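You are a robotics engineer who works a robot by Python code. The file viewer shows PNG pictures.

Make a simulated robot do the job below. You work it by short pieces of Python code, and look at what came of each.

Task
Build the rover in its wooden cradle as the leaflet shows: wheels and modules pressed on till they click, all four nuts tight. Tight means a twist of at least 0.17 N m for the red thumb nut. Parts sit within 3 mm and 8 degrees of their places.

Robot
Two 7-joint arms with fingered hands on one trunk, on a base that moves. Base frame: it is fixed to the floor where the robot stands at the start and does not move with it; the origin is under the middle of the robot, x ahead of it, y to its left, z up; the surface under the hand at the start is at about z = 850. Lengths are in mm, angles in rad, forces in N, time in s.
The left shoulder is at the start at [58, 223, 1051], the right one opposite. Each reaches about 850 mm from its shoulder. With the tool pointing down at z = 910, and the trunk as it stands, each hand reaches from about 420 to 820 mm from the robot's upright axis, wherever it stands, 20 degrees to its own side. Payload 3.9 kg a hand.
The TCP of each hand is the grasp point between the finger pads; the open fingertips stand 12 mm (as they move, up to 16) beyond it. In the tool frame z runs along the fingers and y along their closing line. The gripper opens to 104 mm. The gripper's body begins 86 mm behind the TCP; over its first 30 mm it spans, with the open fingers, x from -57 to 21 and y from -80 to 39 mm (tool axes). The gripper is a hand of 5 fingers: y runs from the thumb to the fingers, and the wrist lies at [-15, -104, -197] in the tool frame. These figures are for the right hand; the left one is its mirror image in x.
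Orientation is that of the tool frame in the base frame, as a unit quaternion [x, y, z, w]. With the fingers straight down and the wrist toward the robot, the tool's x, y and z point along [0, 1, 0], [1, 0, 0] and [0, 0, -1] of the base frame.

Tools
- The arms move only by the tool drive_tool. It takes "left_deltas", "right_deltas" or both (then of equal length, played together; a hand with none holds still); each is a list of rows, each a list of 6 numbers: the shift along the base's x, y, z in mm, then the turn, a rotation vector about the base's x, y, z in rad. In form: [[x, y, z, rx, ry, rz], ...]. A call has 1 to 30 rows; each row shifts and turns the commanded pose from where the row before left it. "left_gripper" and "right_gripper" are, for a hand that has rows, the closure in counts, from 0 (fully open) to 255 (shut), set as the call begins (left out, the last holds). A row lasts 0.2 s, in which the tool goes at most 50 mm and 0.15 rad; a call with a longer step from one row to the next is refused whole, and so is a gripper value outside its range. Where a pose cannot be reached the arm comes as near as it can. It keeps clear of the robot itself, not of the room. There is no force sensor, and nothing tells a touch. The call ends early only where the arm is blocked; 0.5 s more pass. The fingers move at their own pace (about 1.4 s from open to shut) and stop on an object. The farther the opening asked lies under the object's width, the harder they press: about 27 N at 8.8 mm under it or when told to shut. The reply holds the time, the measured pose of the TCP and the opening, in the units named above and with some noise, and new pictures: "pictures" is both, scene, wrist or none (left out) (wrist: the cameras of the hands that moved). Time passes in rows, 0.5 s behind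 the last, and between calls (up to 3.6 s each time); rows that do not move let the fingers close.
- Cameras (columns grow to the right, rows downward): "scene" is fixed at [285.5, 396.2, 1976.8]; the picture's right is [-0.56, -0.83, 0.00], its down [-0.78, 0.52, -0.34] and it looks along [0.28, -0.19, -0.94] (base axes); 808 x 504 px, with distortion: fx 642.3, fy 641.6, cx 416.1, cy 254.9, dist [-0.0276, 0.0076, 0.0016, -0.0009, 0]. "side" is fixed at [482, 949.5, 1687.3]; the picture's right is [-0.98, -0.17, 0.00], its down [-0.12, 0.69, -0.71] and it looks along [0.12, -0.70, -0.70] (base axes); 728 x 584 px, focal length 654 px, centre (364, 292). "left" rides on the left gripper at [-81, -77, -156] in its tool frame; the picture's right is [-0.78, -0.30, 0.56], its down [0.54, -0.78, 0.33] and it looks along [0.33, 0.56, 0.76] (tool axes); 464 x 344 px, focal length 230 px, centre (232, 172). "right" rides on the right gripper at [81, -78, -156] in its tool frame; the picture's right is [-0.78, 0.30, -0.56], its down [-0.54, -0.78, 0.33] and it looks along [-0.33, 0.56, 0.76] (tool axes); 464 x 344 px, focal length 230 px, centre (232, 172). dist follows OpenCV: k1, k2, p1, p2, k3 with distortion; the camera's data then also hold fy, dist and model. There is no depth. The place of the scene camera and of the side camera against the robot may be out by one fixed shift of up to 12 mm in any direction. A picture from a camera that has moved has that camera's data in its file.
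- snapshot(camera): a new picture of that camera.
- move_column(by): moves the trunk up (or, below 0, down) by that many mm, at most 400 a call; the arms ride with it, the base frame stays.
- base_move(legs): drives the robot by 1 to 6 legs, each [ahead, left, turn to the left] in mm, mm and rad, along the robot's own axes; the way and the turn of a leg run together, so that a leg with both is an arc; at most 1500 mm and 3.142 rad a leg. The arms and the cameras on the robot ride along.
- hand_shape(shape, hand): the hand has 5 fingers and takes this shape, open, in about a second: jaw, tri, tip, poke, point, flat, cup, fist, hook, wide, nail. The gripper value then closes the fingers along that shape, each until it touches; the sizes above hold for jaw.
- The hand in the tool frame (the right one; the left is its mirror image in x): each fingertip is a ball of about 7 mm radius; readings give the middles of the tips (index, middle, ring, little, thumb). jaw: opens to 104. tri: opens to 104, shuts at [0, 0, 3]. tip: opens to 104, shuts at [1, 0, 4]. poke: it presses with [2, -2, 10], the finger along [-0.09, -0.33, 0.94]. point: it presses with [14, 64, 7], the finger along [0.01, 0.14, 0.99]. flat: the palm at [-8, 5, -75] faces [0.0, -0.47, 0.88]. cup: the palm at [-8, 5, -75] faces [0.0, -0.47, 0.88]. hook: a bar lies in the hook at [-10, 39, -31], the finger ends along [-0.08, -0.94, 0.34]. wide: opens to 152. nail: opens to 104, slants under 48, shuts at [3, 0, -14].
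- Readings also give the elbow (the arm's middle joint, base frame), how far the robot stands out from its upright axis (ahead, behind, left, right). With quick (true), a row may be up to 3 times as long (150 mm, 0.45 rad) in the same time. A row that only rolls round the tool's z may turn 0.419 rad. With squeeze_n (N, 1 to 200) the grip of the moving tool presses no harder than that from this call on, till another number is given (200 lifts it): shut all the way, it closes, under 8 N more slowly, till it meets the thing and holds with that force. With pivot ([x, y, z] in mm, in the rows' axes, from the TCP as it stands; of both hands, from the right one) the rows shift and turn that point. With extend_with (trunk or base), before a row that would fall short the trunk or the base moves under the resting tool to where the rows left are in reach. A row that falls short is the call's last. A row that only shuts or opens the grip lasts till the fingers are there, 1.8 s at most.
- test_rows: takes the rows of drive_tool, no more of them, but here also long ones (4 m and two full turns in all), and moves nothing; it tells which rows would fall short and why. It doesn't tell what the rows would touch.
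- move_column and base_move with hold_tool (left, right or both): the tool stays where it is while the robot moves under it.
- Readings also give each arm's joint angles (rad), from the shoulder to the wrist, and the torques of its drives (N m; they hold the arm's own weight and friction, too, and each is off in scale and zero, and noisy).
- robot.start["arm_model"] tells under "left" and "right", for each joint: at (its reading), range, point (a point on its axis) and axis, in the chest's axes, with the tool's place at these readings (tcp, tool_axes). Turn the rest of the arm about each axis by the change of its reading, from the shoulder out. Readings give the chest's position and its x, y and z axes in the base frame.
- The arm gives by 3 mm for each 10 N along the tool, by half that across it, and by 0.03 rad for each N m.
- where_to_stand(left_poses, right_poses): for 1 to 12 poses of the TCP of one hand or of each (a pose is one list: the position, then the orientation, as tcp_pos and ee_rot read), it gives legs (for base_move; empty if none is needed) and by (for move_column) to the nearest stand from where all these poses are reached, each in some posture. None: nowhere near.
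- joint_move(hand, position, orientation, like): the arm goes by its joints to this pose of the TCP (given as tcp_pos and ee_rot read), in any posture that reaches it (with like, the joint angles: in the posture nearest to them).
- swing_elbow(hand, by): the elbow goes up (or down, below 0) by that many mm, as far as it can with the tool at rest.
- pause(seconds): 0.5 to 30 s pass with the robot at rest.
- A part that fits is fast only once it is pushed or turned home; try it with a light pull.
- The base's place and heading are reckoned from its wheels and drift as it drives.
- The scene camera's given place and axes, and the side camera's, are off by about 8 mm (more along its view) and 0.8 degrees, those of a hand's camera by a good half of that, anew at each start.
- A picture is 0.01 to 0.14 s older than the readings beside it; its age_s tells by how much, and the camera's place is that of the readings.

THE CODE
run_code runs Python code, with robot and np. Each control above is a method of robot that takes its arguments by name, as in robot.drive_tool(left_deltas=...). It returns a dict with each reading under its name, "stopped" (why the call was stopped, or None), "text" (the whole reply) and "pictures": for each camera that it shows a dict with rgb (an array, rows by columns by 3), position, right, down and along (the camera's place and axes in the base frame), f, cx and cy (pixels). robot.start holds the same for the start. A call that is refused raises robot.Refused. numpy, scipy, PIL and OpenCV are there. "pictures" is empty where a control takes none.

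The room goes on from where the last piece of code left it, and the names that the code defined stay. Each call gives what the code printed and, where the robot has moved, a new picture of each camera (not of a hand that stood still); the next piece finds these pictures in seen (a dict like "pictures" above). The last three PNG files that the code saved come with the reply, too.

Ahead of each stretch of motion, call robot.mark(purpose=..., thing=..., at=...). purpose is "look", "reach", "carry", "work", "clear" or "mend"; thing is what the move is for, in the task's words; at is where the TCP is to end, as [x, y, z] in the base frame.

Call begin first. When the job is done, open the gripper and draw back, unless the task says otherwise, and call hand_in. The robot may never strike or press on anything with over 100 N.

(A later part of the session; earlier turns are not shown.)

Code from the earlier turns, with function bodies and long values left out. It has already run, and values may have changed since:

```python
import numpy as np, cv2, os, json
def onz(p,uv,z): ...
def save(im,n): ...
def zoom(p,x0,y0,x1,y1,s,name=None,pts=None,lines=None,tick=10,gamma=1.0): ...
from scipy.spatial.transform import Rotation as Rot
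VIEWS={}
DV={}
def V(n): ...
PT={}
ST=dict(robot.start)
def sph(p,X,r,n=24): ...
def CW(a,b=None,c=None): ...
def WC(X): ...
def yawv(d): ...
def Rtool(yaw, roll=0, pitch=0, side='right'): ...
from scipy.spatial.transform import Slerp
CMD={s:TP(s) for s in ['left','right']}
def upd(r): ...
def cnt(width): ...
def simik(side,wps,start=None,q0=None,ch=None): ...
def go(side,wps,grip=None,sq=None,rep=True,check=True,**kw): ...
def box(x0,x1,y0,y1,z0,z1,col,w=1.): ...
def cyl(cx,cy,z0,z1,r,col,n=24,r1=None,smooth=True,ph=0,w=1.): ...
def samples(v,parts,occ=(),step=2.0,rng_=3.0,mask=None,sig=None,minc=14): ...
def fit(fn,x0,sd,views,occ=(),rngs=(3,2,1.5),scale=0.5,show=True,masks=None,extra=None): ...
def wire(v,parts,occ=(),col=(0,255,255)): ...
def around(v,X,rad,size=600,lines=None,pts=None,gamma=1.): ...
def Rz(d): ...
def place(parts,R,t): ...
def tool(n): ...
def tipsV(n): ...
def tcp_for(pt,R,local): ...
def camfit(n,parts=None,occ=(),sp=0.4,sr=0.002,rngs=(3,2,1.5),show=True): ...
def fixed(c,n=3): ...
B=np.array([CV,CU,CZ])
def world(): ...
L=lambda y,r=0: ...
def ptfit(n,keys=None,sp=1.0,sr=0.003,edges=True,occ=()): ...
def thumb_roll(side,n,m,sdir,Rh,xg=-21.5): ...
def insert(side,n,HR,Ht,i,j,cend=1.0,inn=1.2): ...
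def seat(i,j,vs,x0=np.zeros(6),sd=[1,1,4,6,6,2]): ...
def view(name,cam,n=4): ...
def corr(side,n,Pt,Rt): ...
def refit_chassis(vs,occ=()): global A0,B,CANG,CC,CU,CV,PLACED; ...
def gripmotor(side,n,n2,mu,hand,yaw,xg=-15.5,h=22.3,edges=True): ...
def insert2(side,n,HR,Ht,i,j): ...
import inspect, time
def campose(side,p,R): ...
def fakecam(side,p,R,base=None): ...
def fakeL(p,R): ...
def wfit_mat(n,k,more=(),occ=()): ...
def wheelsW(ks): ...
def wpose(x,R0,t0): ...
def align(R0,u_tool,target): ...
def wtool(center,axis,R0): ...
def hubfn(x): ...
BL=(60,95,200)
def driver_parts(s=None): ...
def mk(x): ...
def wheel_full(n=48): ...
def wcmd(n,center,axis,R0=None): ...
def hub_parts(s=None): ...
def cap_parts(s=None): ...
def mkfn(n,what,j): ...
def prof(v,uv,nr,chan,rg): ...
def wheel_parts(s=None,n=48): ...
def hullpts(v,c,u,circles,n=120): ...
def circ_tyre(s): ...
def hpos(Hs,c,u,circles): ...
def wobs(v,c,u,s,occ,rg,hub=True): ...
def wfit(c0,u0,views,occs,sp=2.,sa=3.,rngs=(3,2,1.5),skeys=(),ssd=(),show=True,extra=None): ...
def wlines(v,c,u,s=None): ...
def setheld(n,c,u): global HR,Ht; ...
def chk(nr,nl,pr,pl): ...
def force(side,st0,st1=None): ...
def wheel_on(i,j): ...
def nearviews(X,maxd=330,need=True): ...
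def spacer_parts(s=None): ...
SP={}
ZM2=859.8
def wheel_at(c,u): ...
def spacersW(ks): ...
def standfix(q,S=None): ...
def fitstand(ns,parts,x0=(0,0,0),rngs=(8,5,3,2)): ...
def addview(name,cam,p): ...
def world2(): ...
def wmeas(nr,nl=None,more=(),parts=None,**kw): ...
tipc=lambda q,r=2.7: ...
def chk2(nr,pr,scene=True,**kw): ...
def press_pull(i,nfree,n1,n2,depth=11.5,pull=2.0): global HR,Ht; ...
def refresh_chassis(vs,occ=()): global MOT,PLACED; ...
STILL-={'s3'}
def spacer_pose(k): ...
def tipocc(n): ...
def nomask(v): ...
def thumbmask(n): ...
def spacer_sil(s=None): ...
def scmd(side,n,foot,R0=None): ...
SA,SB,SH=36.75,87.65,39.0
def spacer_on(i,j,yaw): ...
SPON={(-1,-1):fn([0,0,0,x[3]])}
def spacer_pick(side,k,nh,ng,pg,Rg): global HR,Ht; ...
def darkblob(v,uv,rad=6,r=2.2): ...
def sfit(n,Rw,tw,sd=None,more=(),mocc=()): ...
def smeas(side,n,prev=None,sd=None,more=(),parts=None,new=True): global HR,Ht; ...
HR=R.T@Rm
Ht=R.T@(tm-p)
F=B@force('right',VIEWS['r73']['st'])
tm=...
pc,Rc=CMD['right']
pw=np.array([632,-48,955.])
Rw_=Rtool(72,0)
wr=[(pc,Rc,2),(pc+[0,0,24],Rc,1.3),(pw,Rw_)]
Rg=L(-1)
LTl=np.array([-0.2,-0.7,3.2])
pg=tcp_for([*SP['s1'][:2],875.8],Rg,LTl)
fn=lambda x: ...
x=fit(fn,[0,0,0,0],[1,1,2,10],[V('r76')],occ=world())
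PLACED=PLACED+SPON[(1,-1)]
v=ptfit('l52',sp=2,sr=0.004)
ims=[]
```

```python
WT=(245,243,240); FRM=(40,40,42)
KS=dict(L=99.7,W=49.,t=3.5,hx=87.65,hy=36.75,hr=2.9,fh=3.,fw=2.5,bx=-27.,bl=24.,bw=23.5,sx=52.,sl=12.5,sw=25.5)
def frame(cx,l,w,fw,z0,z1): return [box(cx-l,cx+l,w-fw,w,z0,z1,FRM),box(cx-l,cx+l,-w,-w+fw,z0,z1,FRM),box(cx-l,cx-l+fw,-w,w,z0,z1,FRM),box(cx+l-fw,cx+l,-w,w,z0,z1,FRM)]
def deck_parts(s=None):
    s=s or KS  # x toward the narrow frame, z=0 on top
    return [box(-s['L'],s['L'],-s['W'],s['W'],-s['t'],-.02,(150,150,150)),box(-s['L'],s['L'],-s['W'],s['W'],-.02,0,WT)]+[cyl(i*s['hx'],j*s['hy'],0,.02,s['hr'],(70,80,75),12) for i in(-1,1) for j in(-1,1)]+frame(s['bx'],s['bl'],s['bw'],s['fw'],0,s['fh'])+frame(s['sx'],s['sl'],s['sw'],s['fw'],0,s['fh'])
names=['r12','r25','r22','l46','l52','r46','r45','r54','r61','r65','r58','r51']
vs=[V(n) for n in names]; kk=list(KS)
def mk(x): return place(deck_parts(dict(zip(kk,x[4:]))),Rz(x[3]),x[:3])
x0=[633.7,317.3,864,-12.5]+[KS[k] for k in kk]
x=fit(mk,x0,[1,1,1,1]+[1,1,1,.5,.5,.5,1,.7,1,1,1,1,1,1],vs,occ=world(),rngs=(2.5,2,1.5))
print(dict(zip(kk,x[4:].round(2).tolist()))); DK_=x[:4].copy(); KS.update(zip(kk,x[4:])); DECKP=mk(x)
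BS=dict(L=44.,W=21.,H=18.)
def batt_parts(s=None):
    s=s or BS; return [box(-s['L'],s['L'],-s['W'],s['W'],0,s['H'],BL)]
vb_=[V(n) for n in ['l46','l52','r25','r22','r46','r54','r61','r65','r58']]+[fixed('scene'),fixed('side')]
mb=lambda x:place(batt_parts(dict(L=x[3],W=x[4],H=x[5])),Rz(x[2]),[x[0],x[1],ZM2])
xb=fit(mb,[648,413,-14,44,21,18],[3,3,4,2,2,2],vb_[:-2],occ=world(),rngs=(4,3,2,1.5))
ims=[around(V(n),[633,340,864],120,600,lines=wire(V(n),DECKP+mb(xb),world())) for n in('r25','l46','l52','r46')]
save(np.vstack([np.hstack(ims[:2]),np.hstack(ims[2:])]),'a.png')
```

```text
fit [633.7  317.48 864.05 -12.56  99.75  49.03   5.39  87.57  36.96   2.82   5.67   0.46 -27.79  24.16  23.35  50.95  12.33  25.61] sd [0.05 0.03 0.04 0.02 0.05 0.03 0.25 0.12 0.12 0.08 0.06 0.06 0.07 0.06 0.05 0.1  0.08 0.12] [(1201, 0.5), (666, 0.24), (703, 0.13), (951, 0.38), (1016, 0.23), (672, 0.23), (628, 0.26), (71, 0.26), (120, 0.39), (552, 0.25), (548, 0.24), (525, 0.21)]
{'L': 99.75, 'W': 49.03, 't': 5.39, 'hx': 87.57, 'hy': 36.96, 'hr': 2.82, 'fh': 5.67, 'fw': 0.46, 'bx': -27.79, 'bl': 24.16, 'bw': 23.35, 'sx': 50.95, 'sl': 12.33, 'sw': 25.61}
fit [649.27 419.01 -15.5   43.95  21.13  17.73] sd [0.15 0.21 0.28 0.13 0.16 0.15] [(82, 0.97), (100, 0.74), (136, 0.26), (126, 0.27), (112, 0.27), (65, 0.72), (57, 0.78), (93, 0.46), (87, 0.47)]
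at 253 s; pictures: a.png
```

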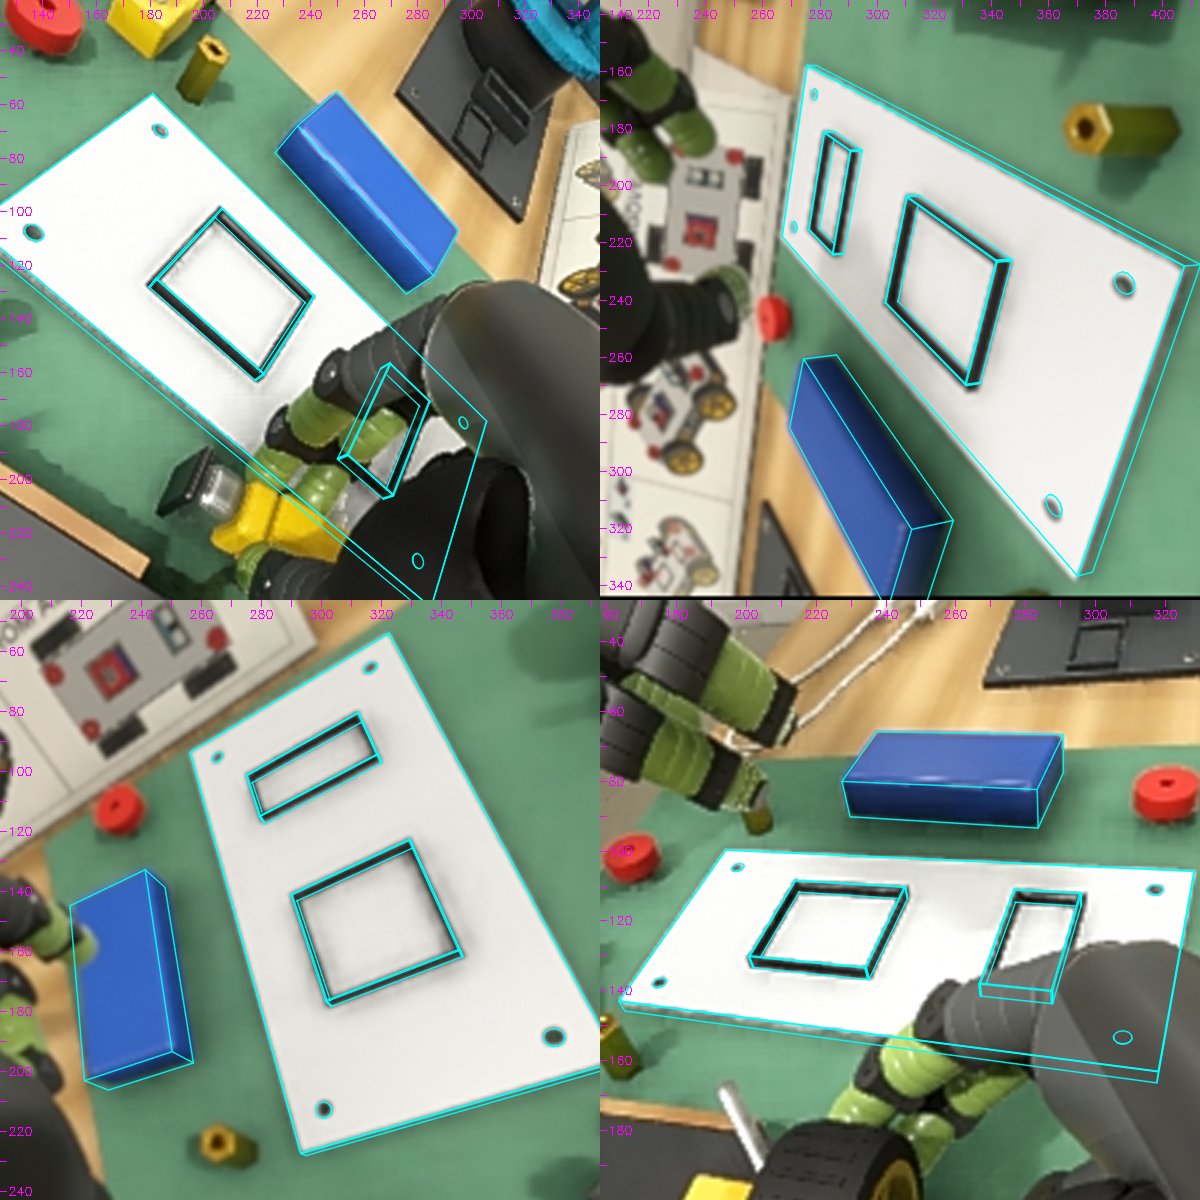

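```python
BS.update(L=xb[3],W=xb[4],H=xb[5]); BT_=xb[:3].copy(); BATP=mb(xb)
KS.update(fh=4.,fw=2.,t=3.5,bl=24.8,bw=24.,sl=13.,sw=26.2)
NR_=(215,45,40); NS=dict(R=12.5,H=14.3,rb=2.6)
def nut_parts(s=None,n=24):
    s=s or NS; return [cyl(0,0,0,s['H'],s['R'],NR_,n),cyl(0,0,s['H'],s['H']+.02,s['rb'],(70,10,10),12)]
def nutsW(ks): return [p for k in ks for p in place(nut_parts(),np.eye(3),[*PT[k][:2],ZM2])]
kk=['t','fh','fw','bx','bl','bw','sx','sl','sw']
def mk(x): s=dict(KS); s.update(zip(kk,x)); return place(deck_parts(s),Rz(DK_[3]),DK_[:3])
x=fit(mk,[KS[k] for k in kk],[.5,.7,.3,.5,.5,.5,.5,.5,.5],[V(n) for n in('r12','r25','r22','r46','r45','r65','r58','r21','r10')]+[fixed('scene')],occ=world(),rngs=(1.5,1.2))
print(dict(zip(kk,x.round(2).tolist()))); KS.update(zip(kk,x)); DECKP=mk(x)
LOOSE={'deck':DECKP,'batt':BATP}
def world2(): return world()+spacersW([k for k in SP if k in STILL])+nutsW([k for k in('n1','n2','n3','n4') if k in STILL])+[p for v_ in LOOSE.values() for p in v_]
camfit('l52',parts=world2(),occ=tipocc('l52'),sp=2,sr=0.004)
p1,R1=corr('left','l52',pg+[0,0,21],Rg)
go('left',[(p1+[0,0,18],R1,3),(p1,R1,2)],grip=cnt(27),ease=False)
view('l53','left'); DV['l53']=DV['l52'].copy(); v=camfit('l53',parts=world2(),occ=tipocc('l53'),sp=2,sr=0.004); print(tool('l53')[0]-pg,ST['left_fingertips'],ST['left_width'])
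save(zoom(v,130,0,464,344,2.7,lines=wire(v,world2())),'a.png')
```

```text
fit [  4.89   4.23   2.47 -28.    25.08  24.06  51.63  13.13  26.11] sd [0.25 0.06 0.05 0.04 0.05 0.05 0.08 0.08 0.09] [(1113, 0.43), (645, 0.18), (710, 0.17), (641, 0.2), (580, 0.32), (564, 0.2), (550, 0.2), (976, 0.18), (1092, 0.33), (614, 0.17)]
{'t': 4.89, 'fh': 4.23, 'fw': 2.47, 'bx': -28.0, 'bl': 25.08, 'bw': 24.06, 'sx': 51.63, 'sl': 13.13, 'sw': 26.11}
camfit l52 1498 med 0.14 tool shift [-2.05 -1.04  0.55]
left t=260.3 at [560.59 404.6  899.77] err [-1.56  0.31  2.21] rot err [ 0.02  0.04 -0.14] read-cam [-1.39 -0.1  -0.17] w 32.7 stop None
Traceback (most recent call last):
  File "code137", line 16, in <module>
    view('l53','left'); DV['l53']=DV['l52'].copy(); v=camfit('l53',parts=world2(),occ=tipocc('l53'),sp=2,sr=0.004); print(tool('l53')[0]-pg,ST['left_fingertips'],ST['left_width'])
                                                      ~~~~~~^^^^^^^^^^^^^^^^^^^^^^^^^^^^^^^^^^^^^^^^^^^^^^^^^^^^^^
  File "code33", line 28, in camfit
    S=samples(cal(VIEWS[n],dv=y*s_),parts,occ,rng_=rg)
  File "code20", line 77, in samples
    pr=np.stack([cv2.remap(im[...,c],Q[...,0].reshape(len(S),-1).astype(np.float32),Q[...,1].reshape(len(S),-1).astype(np.float32),cv2.INTER_CUBIC).reshape(len(S),len(off),3).mean(2) for c in range(3)],-1)
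                 ~~~~~~~~~^^^^^^^^^^^^^^^^^^^^^^^^^^^^^^^^^^^^^^^^^^^^^^^^^^^^^^^^^^^^^^^^^^^^^^^^^^^^^^^^^^^^^^^^^^^^^^^^^^^^^^^^^^^^^^^^^^^^^^^^^
cv2.error: OpenCV(4.12.0) /io/opencv/modules/imgproc/src/imgwarp.cpp:1713: error: (-215:Assertion failed) dst.cols < SHRT_MAX && dst.rows < SHRT_MAX && src.cols < SHRT_MAX && src.rows < SHRT_MAX in function 'remap'
at 260 s; pictures: scene, left, side
```

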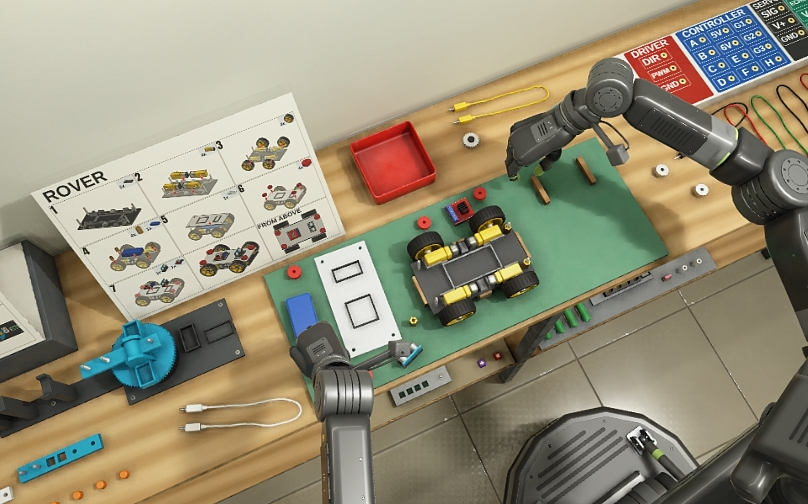

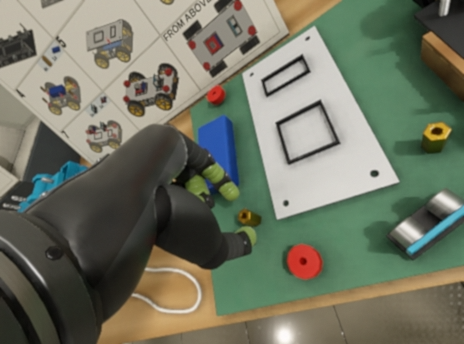

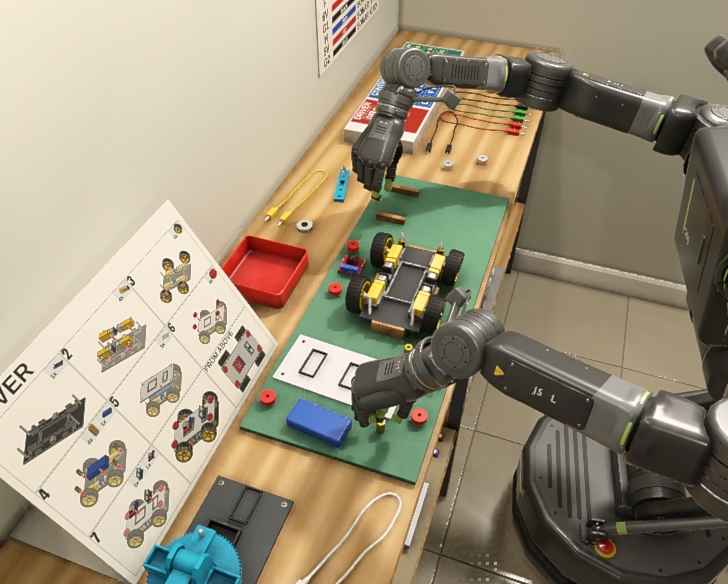

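```python
src0=inspect.getsource(samples)
src0=src0.replace("            if L<(0.3 if sm else 2.5) or L>2000: continue\n","            if L<(0.3 if sm else 2.5) or L>2000: continue\n            if max(uv[a][0],uv[b][0])<0 or max(uv[a][1],uv[b][1])<0 or min(uv[a][0],uv[b][0])>v['rgb'].shape[1] or min(uv[a][1],uv[b][1])>v['rgb'].shape[0]: continue\n")
SRC_S=src0; exec(src0)
exec(src0.replace('def samples(','def samplesG(').replace("g=((pr[:,8:]-pr[:,:-8])*dc[:,None,:]).sum(-1)","g=np.linalg.norm(pr[:,8:]-pr[:,:-8],axis=-1)").replace('good&=mag>25;',''))
v=camfit('l53',parts=world2(),occ=tipocc('l53'),sp=2,sr=0.004); print(tool('l53')[0]-pg,ST['left_fingertips'],ST['left_width'])
save(zoom(v,130,0,464,344,2.7,lines=wire(v,world2())),'a.png')
```

```text
camfit l53 1508 med 0.14 tool shift [-1.32 -1.8   1.22]
[-0.57 -1.75 22.  ] [[-1.6, 17.9, 2.8], [9.7, -4.2, -47.6], [24.3, -6.8, -54.8], [36.2, -7.5, -61.3], [0.0, -24.1, 3.4]] 32.7
at 260 s; pictures: a.png
```

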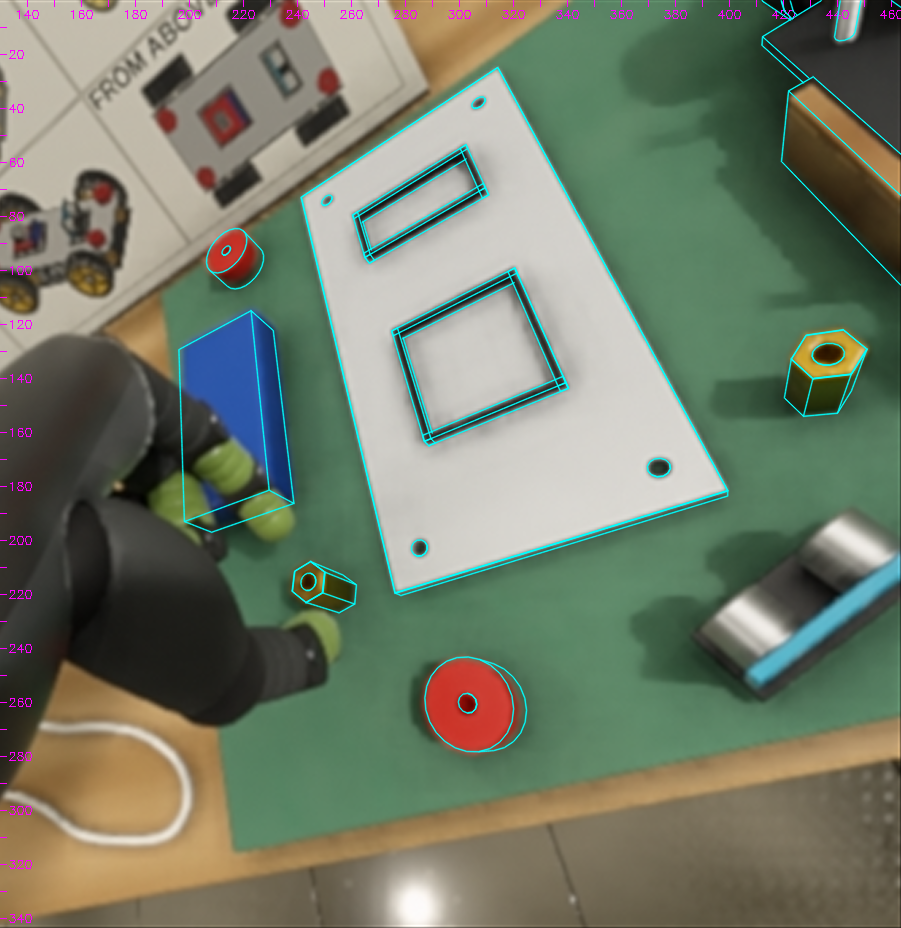

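```python
def spacer_pick(side,k,nh,ng,pg,Rg):
    global HR,Ht
    p1,R1=corr(side,nh,pg,Rg)
    go(side,[(p1,R1,3)],rep=False)
    go(side,[(p1,R1,2)],grip=255,sq=9)
    v=view(ng,side,n=6); DV[ng]=DV[nh].copy(); STILL.discard(k)
    v=camfit(ng,parts=world2(),occ=tipocc(ng)+spacersW([k]),sp=1.2 if side=='right' else 2.,sr=0.003)
    R0,t0=spacer_pose(k); Rm,tm,pp=sfit(ng,R0,t0,[1,1,0.2,2,2,6])
    p,R=tool(ng); HR=R.T@Rm; Ht=R.T@(tm-p); print('in hand',HR[:,2],Ht,'tool-pg',p-pg,np.array(ST[side+'_fingertips'])[[0,4]])
    save(np.hstack([around(v,t0+[0,0,12],28,600,gamma=.7),around(v,t0+[0,0,12],28,600,lines=wire(v,pp),gamma=.7)]),'b.png')
    assert 6<ST[side+'_width']<14
LTl=np.array([0.8,-0.9,3.2]); pg=tcp_for([*SP['s1'][:2],875.8],Rg,LTl)
spacer_pick('left','s1','l53','l54',pg,Rg)
ph,Rh=scmd('left','l54',CW(SA,SB,SH+3.5),L(12)); pc,Rc=CMD['left']
robot.mark(purpose='carry',thing='brass spacer',at=(ph-[0,0,22]).round().tolist())
wps=[(pc+[0,0,10],Rc,1.3),(np.r_[0.85*pc[:2]+0.15*ph[:2],pc[2]+55],Rc),(np.r_[0.2*pc[:2]+0.8*ph[:2],ph[2]+12],Rh),(ph+[0,0,8],Rh),(ph,Rh,1.5)]
simik('left',wps[-2:])
go('left',wps)
vr=view('r77','right',n=6); DV['r77']=DV['r76'].copy(); vr=camfit('r77',parts=world(),sp=1.2,sr=0.003)
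tm,Rm,v=smeas('left','l55','l54',sd=[1,1,.5,3,3,5],more=[vr])
```

```text
left t=263.5 at [560.8  405.13 877.74] err [-2.1   0.1   2.18] rot err [-0.01 -0.01 -0.09] read-cam [-0.5   1.17  0.06] w 6.7 stop None
camfit l54 1459 med 0.13 tool shift [-0.81 -1.31  1.97]
fit [-0.46  0.43 -0.    0.41 -0.18  1.17] sd [0.55 0.4  0.2  1.64 1.81 5.69] [(25, 0.35)]
in hand [-0.01 -0.   -1.  ] [ 4.51  2.1  19.92] tool-pg [-0.04  0.27  0.71] [[-2.1  6.8  2.5]
 [ 0.2 -9.4  1.8]]
[614. 192. 950.] q [ 2.21  0.55 -1.99  1.56  1.36 -1.18  1.27] err 0.0 0.000 elbow [ 306.  410. 1180.] wrist [ 509.  187. 1148.]
[614. 192. 942.] q [ 2.2   0.56 -1.99  1.57  1.35 -1.17  1.29] err 0.0 0.000 elbow [ 307.  410. 1177.] wrist [ 509.  187. 1140.]
left t=265.9 at [612.36 192.44 944.71] err [-1.96  0.08  2.25] rot err [ 0.22  0.09 -0.05] read-cam [-1.26  0.46  0.49] w 0.1 stop None
camfit r77 1587 med 0.37 tool shift [-0.57 -0.51 -0.39]
camfit l55 1609 med 0.39 tool shift [-2.05 -0.56  1.39]
fit [ 0.07 -0.07 -0.03  0.06 -0.17  0.26] sd [0.65 0.7  0.45 2.63 2.59 4.81] [(8, 0.3), (12, 0.16)]
foot [34.61 84.46 41.96] tilt [-0.14 -0.1 ] in hand [ 1.37 -0.71 19.98] [-0.01 -0.01 -1.  ] tool-cmd [-4.54  1.34  3.63]
at 266 s; pictures: scene, left, side, b.png, a.png
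```

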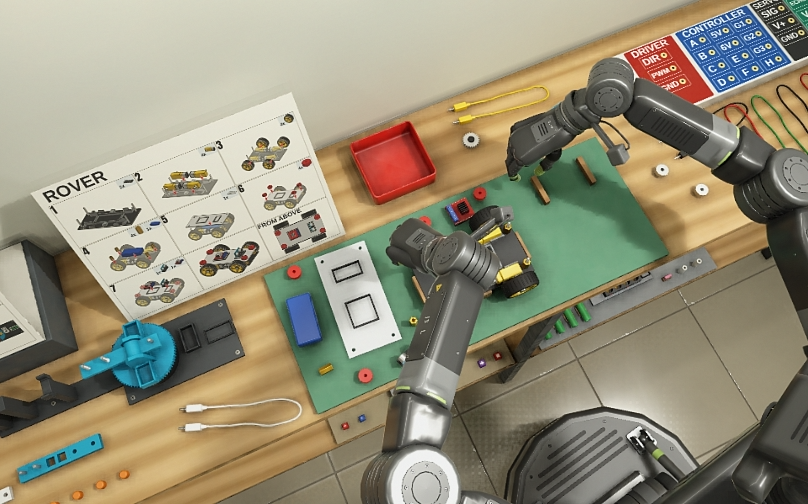

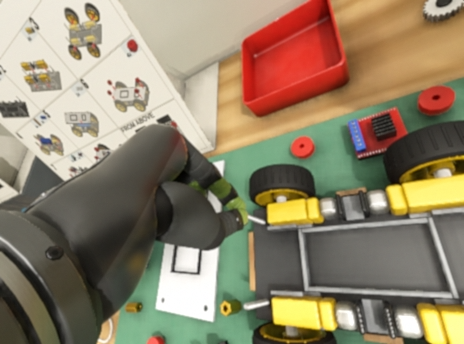

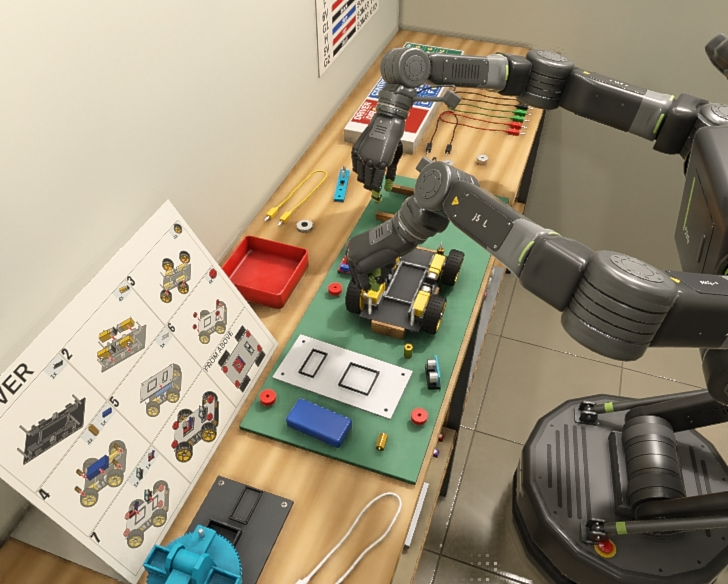

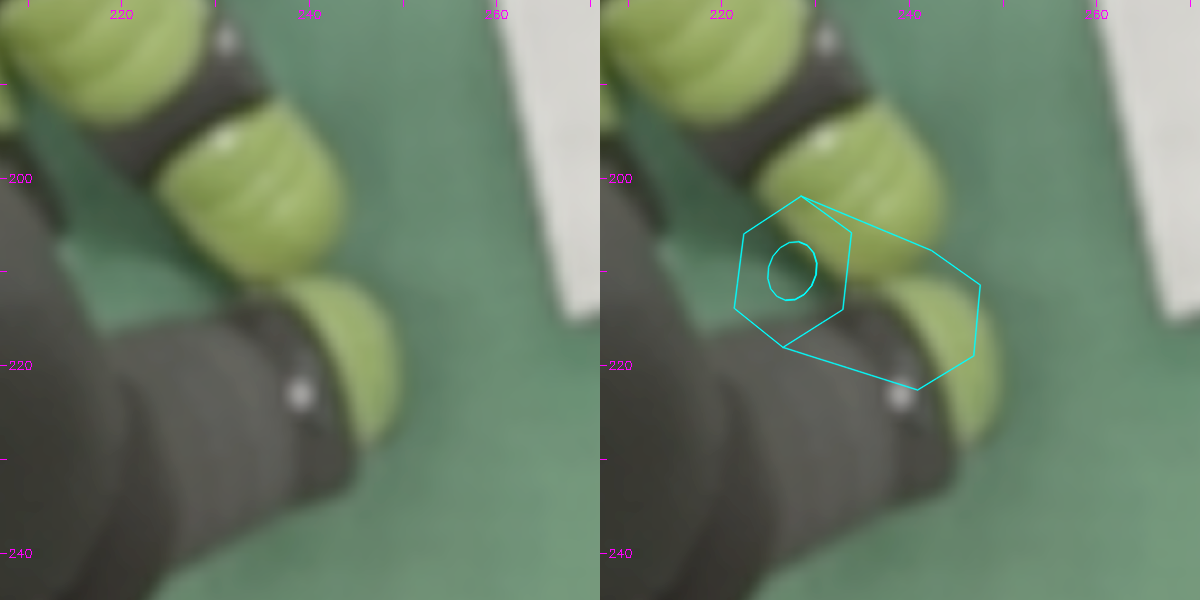

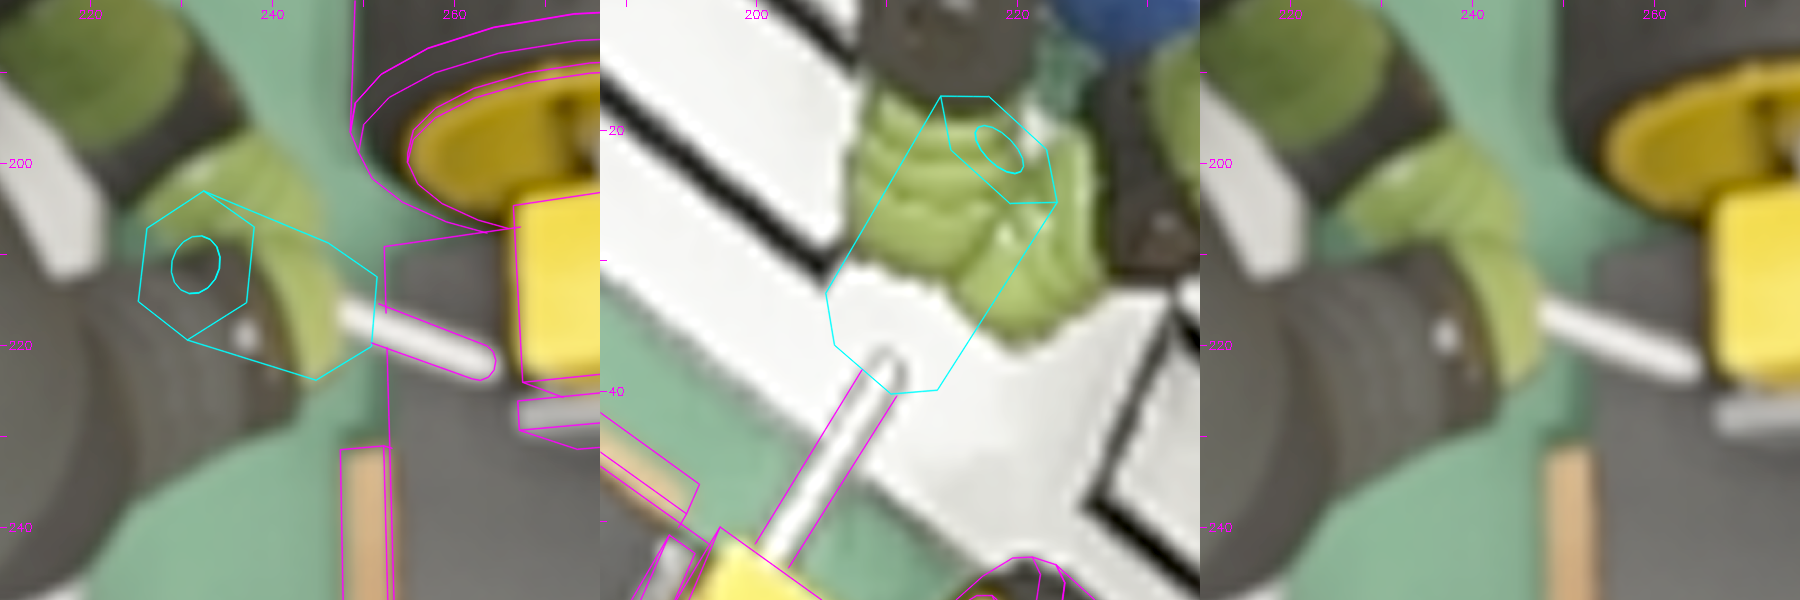

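```python
sc=fixed('scene',6); sd_=fixed('side',6)
Xs=onz(sc,[325.5,368.5],866).ravel(); print(Xs)
def lying(x): return place(spacer_parts()[:1],Rz(x[2])@Rot.from_euler('y',90,degrees=True).as_matrix()@Rz(90),np.r_[x[:2],ZM2-0.3+5.9]-11.5*yawv(x[2]))
xs=fitG(lying,[Xs[0],Xs[1],81],[3,3,10],[sc,sd_,V('l55')],rngs=(2.5,2,1.5))
save(np.hstack([around(v_,Xs,30,500,lines=wire(v_,lying(xs))) for v_ in(sc,sd_,V('l55'))]),'b.png')
Rg=L(-31); LTl=np.array([-1.8,-0.9,3.0]); pg=tcp_for([*SP['s2'][:2],875.5],Rg,LTl)
robot.mark(purpose='reach',thing='brass spacer',at=pg.round().tolist())
p1,R1=corr('left','l55',pg+[0,0,21],Rg); pc,Rc=CMD['left']
wps=[(np.r_[0.3*pc[:2]+0.7*p1[:2]+[0,6],942],Slerp([0,1],Rot.from_matrix([Rc,R1]))(0.7).as_matrix()),(p1+[0,0,16],R1),(p1,R1,1.3)]
simik('left',wps+[(pg,Rg),(CW(-SA,SB,50),L(-40))])
go('left',wps,grip=cnt(25))
view('l56','left'); DV['l56']=DV['l55'].copy(); v=camfit('l56',parts=world2(),occ=tipocc('l56'),sp=2,sr=0.004); print(tool('l56')[0]-pg,ST['left_fingertips'],ST['left_width'])
fn=lambda x:place(spacer_sil(),Rz(SP['s2'][3]+x[2]),[SP['s2'][0]+x[0],SP['s2'][1]+x[1],ZM2]); x=fitG(fn,[0,0,0],[1,1,5],[v],masks=[thumbmask('l56')],rngs=(2,1.5))
save(zoom(v,130,0,464,344,2.7,lines=wire(v,world2())),'a.png')
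```

```text
[554.02 429.41 866.  ]
fit [553.09 429.03  83.84] sd [0.17 0.27 1.27] [(67, 0.2), (73, 0.21), (74, 0.41)]
[565. 244. 942.] q [ 2.22  0.89 -1.96  1.75  1.52 -0.95  0.6 ] err 0.0 0.000 elbow [ 245.  495. 1150.] wrist [ 471.  292. 1139.]
[544. 258. 912.] q [ 2.15  1.   -1.95  1.79  1.63 -0.87  0.26] err 0.0 0.000 elbow [ 227.  516. 1126.] wrist [ 462.  326. 1109.]
[544. 258. 896.] q [ 2.12  1.   -1.96  1.8   1.6  -0.84  0.28] err 0.0 0.000 elbow [ 228.  516. 1120.] wrist [ 462.  326. 1093.]
[539. 260. 878.] q [ 2.1   1.01 -1.98  1.82  1.55 -0.8   0.3 ] err 0.0 0.000 elbow [ 227.  519. 1115.] wrist [ 458.  327. 1076.]
[539. 210. 934.] q [ 2.16  0.9  -1.9   1.77  1.73 -0.89  0.15] err 0.0 0.000 elbow [ 248.  497. 1138.] wrist [ 469.  289. 1131.]
left t=268.0 at [544.15 258.3  896.92] err [0.43 0.34 1.05] rot err [-0.03 -0.07 -0.15] read-cam [-2.85  1.3   1.38] w 25.6 stop None
camfit l56 1563 med 0.38 tool shift [-3.11  0.34  2.73]
[ 1.15  0.98 21.15] [[-0.3, 20.6, 3.4], [7.7, -3.3, -48.3], [25.0, -7.1, -56.0], [37.4, -9.1, -61.2], [-0.5, -20.7, 3.0]] 25.6
fit [ 0.3  -0.27  1.2 ] sd [0.18 0.16 3.34] [(106, 0.3)]
at 268 s; pictures: scene, left, side, b.png, a.png
```

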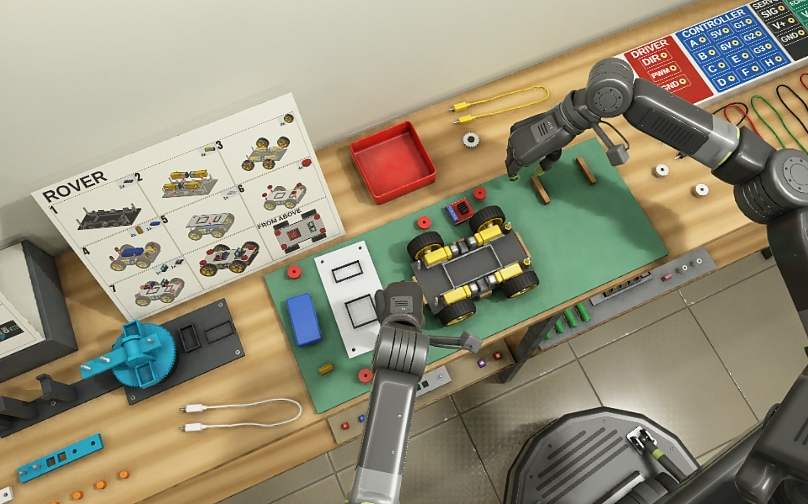

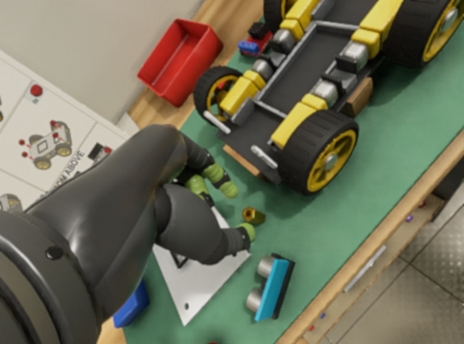

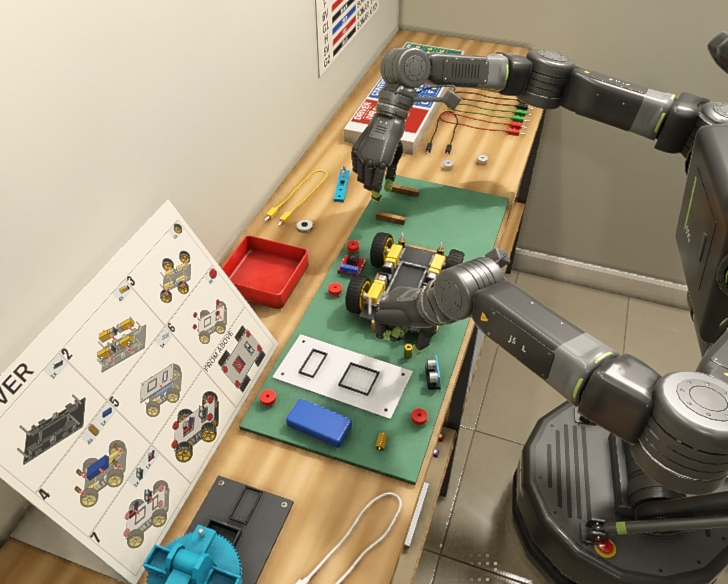

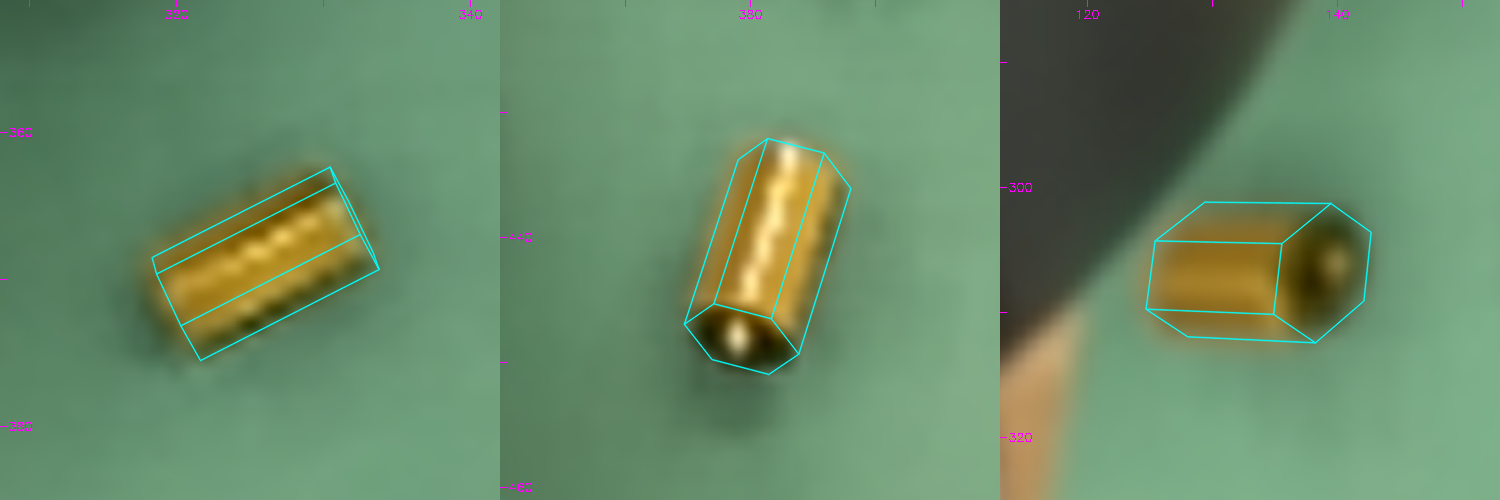

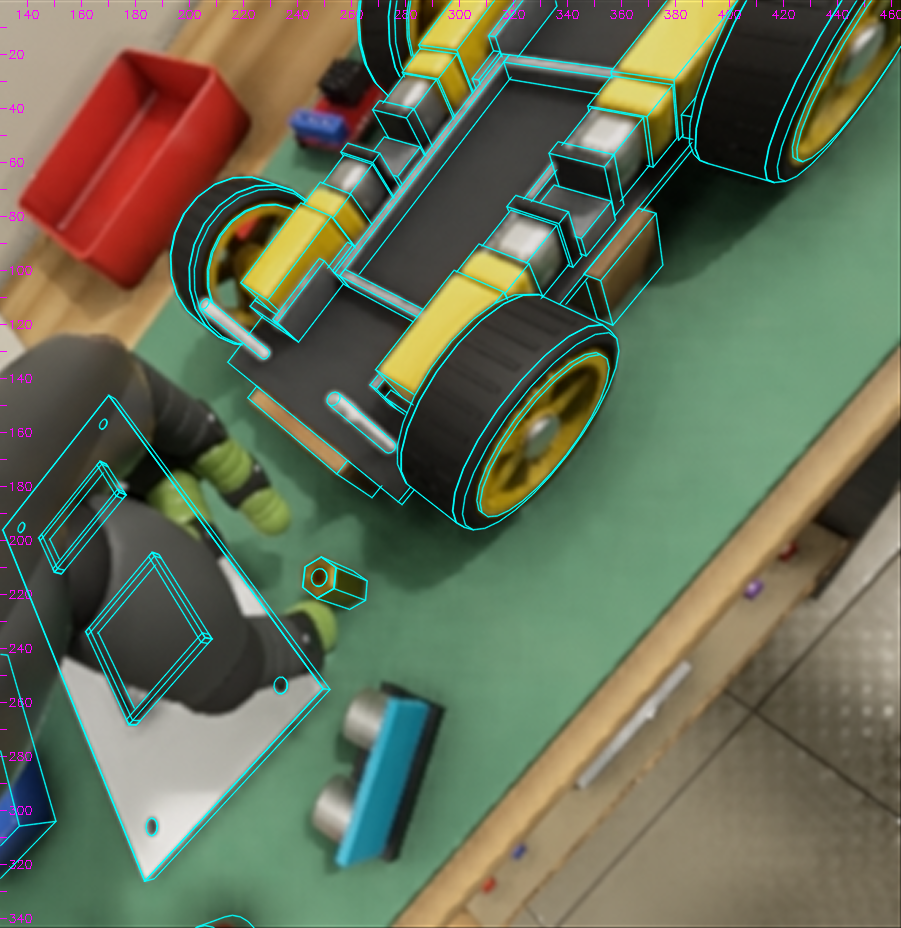

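```python
SP['s2'][:2]+=x[:2]
names=['r10','r7','r25','l52','l53','l56','r61','r65','r51','l46','l51','r46']
ims=[around(V(n),[495,295,874],36,400,gamma=.8) for n in names]
save(np.vstack([np.hstack(ims[:4]),np.hstack(ims[4:8]),np.hstack(ims[8:])]),'a.png')
```

```text
at 268 s; pictures: a.png
```

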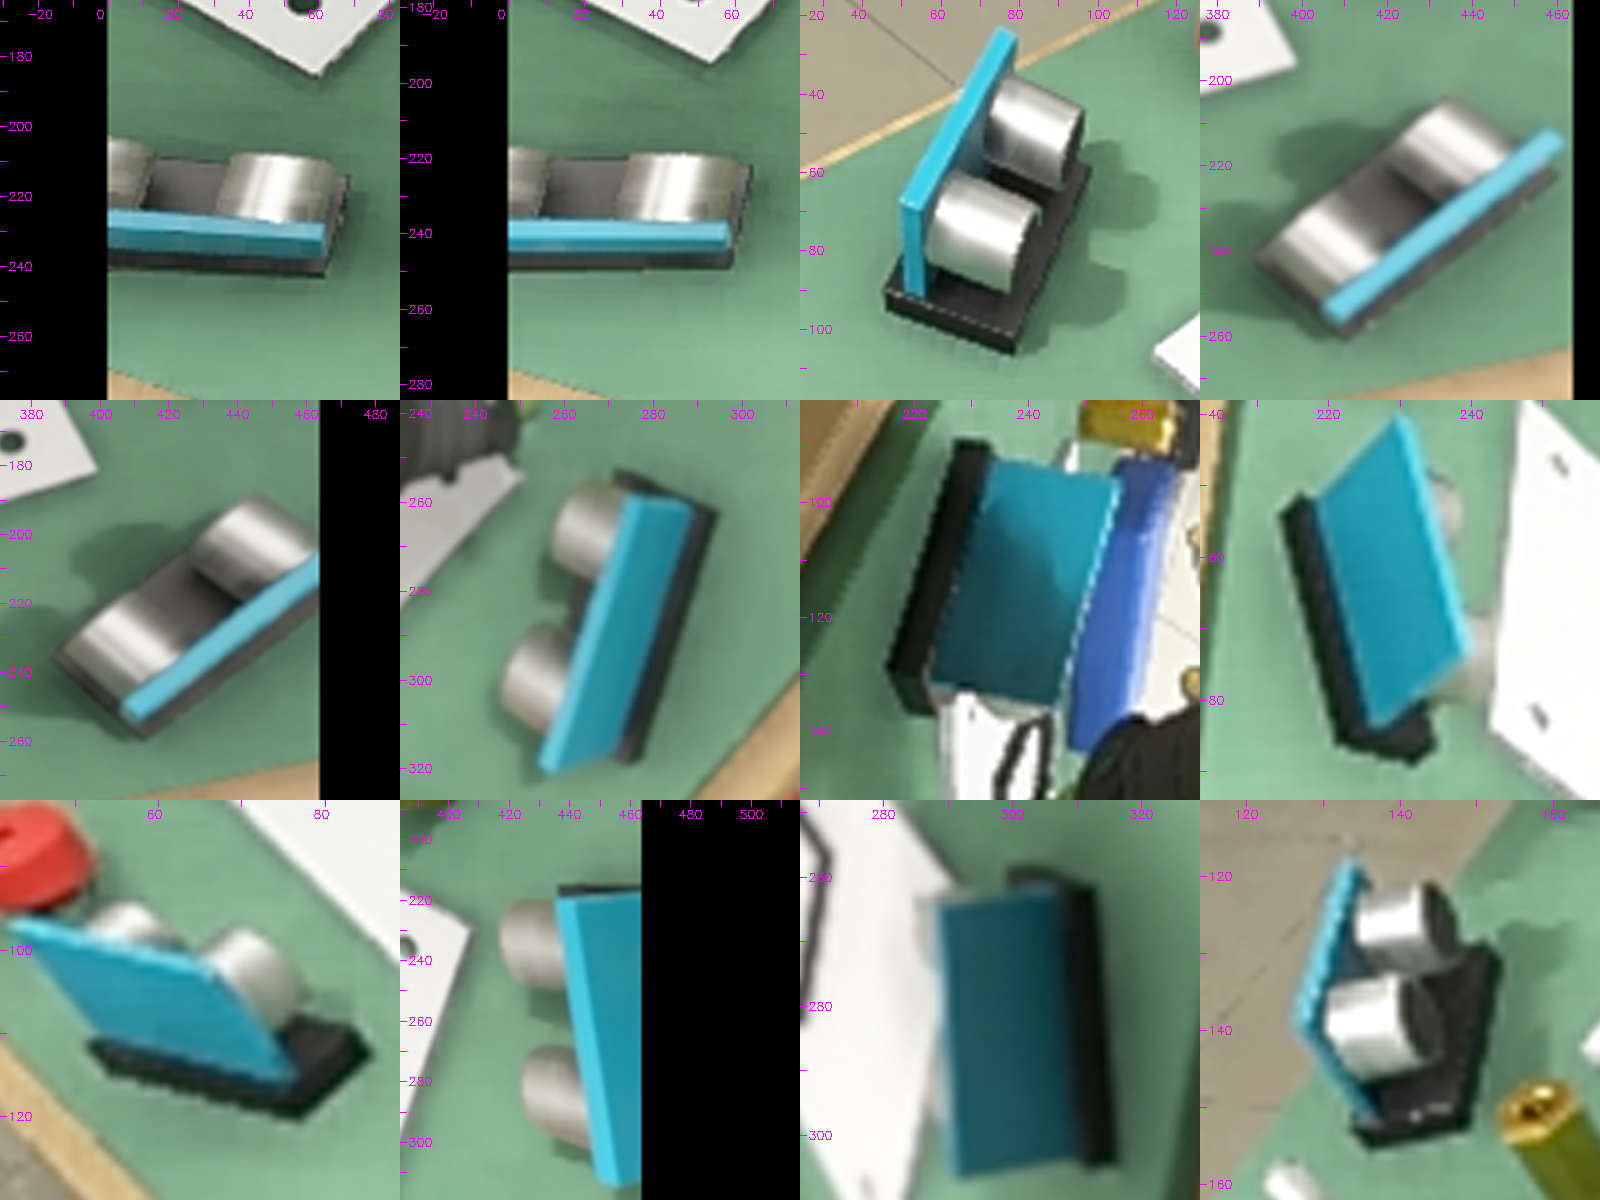

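```python
CY=(40,160,200); SIL=(215,212,205)
US=dict(bx=10.,by=23.,bz=5.,px0=-8.,px1=-5.,py=22.,pz=28.,ex=8.,ey=13.,ez=17.,er=8.)
RY90=Rot.from_euler('y',90,degrees=True).as_matrix()
def sensor_parts(s=None):
    s=s or US  # x: the way the eyes look; z=0 at the foot
    return [box(-s['bx'],s['bx'],-s['by'],s['by'],0,s['bz'],(30,30,32)),box(s['px0'],s['px1'],-s['py'],s['py'],s['bz'],s['pz'],CY)]+[cyl(0,0,s['px1'],s['ex'],s['er'],SIL,20,w=.6).tf(RY90,np.array([0,j*s['ey'],s['ez']])) for j in(-1,1)]
kk=list(US); names=['r10','r25','l52','l53','l56','r61','r65','r51','r46','r22','l51']
vs=[V(n) for n in names]
def mk(x): return place(sensor_parts(dict(zip(kk,x[3:]))),Rz(x[2]),[x[0],x[1],859.5])
x=fit(mk,[493,295,12]+[US[k] for k in kk],[3,3,5]+[1.5]*11,vs,occ=world(),rngs=(5,4,3,2,1.5))
print(dict(zip(kk,x[3:].round(2).tolist()))); pp=mk(x)
ims=[around(V(n),[495,295,874],36,400,gamma=.8,lines=wire(V(n),pp)) for n in names[:8]]
save(np.vstack([np.hstack(ims[:4]),np.hstack(ims[4:8])]),'a.png')
for q in pp[:2]: print(q.v[1::2].round(1))
Tt=pg+np.array(ST['left_fingertips'])[4]@Rg.T; print('thumb',Tt,min(np.linalg.norm(q.v-(Tt+Rg@np.array([0,-3,-12])),axis=1).min() for q in pp))
```

```text
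fit [493.44 296.43  12.88   9.63  22.58   7.56  -6.9   -3.9   21.58  30.13   7.97  12.81  19.03   7.92] sd [0.06 0.06 0.11 0.06 0.11 0.17 0.07 0.08 0.11 0.1  0.1  0.09 0.16 0.08] [(175, 0.43), (216, 0.26), (227, 0.37), (216, 0.5), (168, 0.26), (119, 0.56), (105, 0.25), (96, 0.14), (117, 0.26), (191, 0.35), (105, 0.44)]
{'bx': 9.63, 'by': 22.58, 'bz': 7.56, 'px0': -6.9, 'px1': -3.9, 'py': 21.58, 'pz': 30.13, 'ex': 7.97, 'ey': 12.81, 'ez': 19.03, 'er': 7.92}
[[489.1 272.3 867.1]
 [479.  316.3 867.1]
 [507.9 276.6 867.1]
 [497.8 320.6 867.1]]
[[491.5 273.9 889.6]
 [481.9 315.9 889.6]
 [494.4 274.5 889.6]
 [484.8 316.6 889.6]]
thumb [521.47 270.28 875.5 ] 16.023171178838297
at 268 s; pictures: a.png
```

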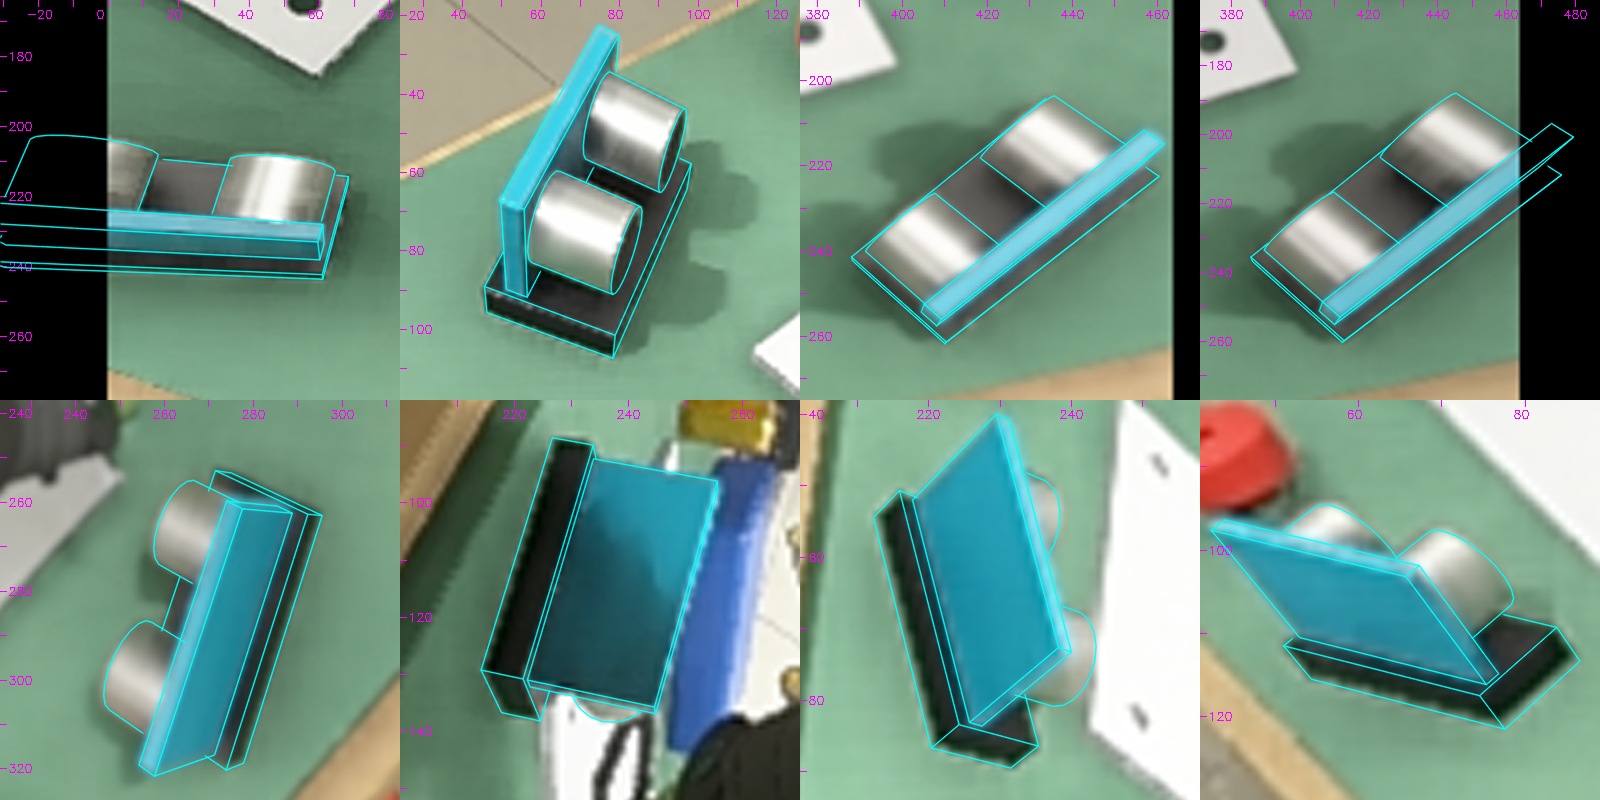

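```python
US.update(zip(kk,x[3:])); SEN=x[:3].copy(); LOOSE['sensor']=pp
pg=tcp_for([*SP['s2'][:2],875.5],Rg,LTl); p1,R1=corr('left','l56',pg,Rg)
go('left',[(p1,R1,3)])
view('l57','left',n=6); DV['l57']=DV['l56'].copy(); v=camfit('l57',parts=world2(),occ=tipocc('l57'),sp=2,sr=0.004)
fn=lambda x:place(spacer_sil(),Rz(SP['s2'][3]+x[2]),[SP['s2'][0]+x[0],SP['s2'][1]+x[1],ZM2]); x=fitG(fn,[0,0,0],[1,1,5],[v],masks=[thumbmask('l57')],rngs=(2,1.5))
p,R=tool('l57'); print('spacer in tool',R.T@(np.r_[SP['s2'][:2]+x[:2],875.5]-p),np.array(ST['left_fingertips'])[[0,4]])
T=tipsV('l57'); save(around(v,[*SP['s2'][:2],875],32,800,lines=wire(v,fn(x))+[(sph(v,t,7),(255,0,0)) for t in T[[0,4]]],gamma=.8),'a.png')
```

```text
left t=269.1 at [542.61 256.88 875.8 ] err [-0.26  0.17  1.08] rot err [-0.02 -0.15 -0.11] read-cam [-1.71 -0.38  0.4 ] w 25.6 stop None
camfit l57 1634 med 0.38 tool shift [-2.51 -0.64  2.45]
fit [0.09 0.26 0.24] sd [0.19 0.16 3.53] [(108, 0.38)]
spacer in tool [-0.5  -1.49  2.75] [[ -0.3  20.6   3.4]
 [ -0.5 -20.7   3. ]]
at 269 s; pictures: scene, left, side, a.png
```

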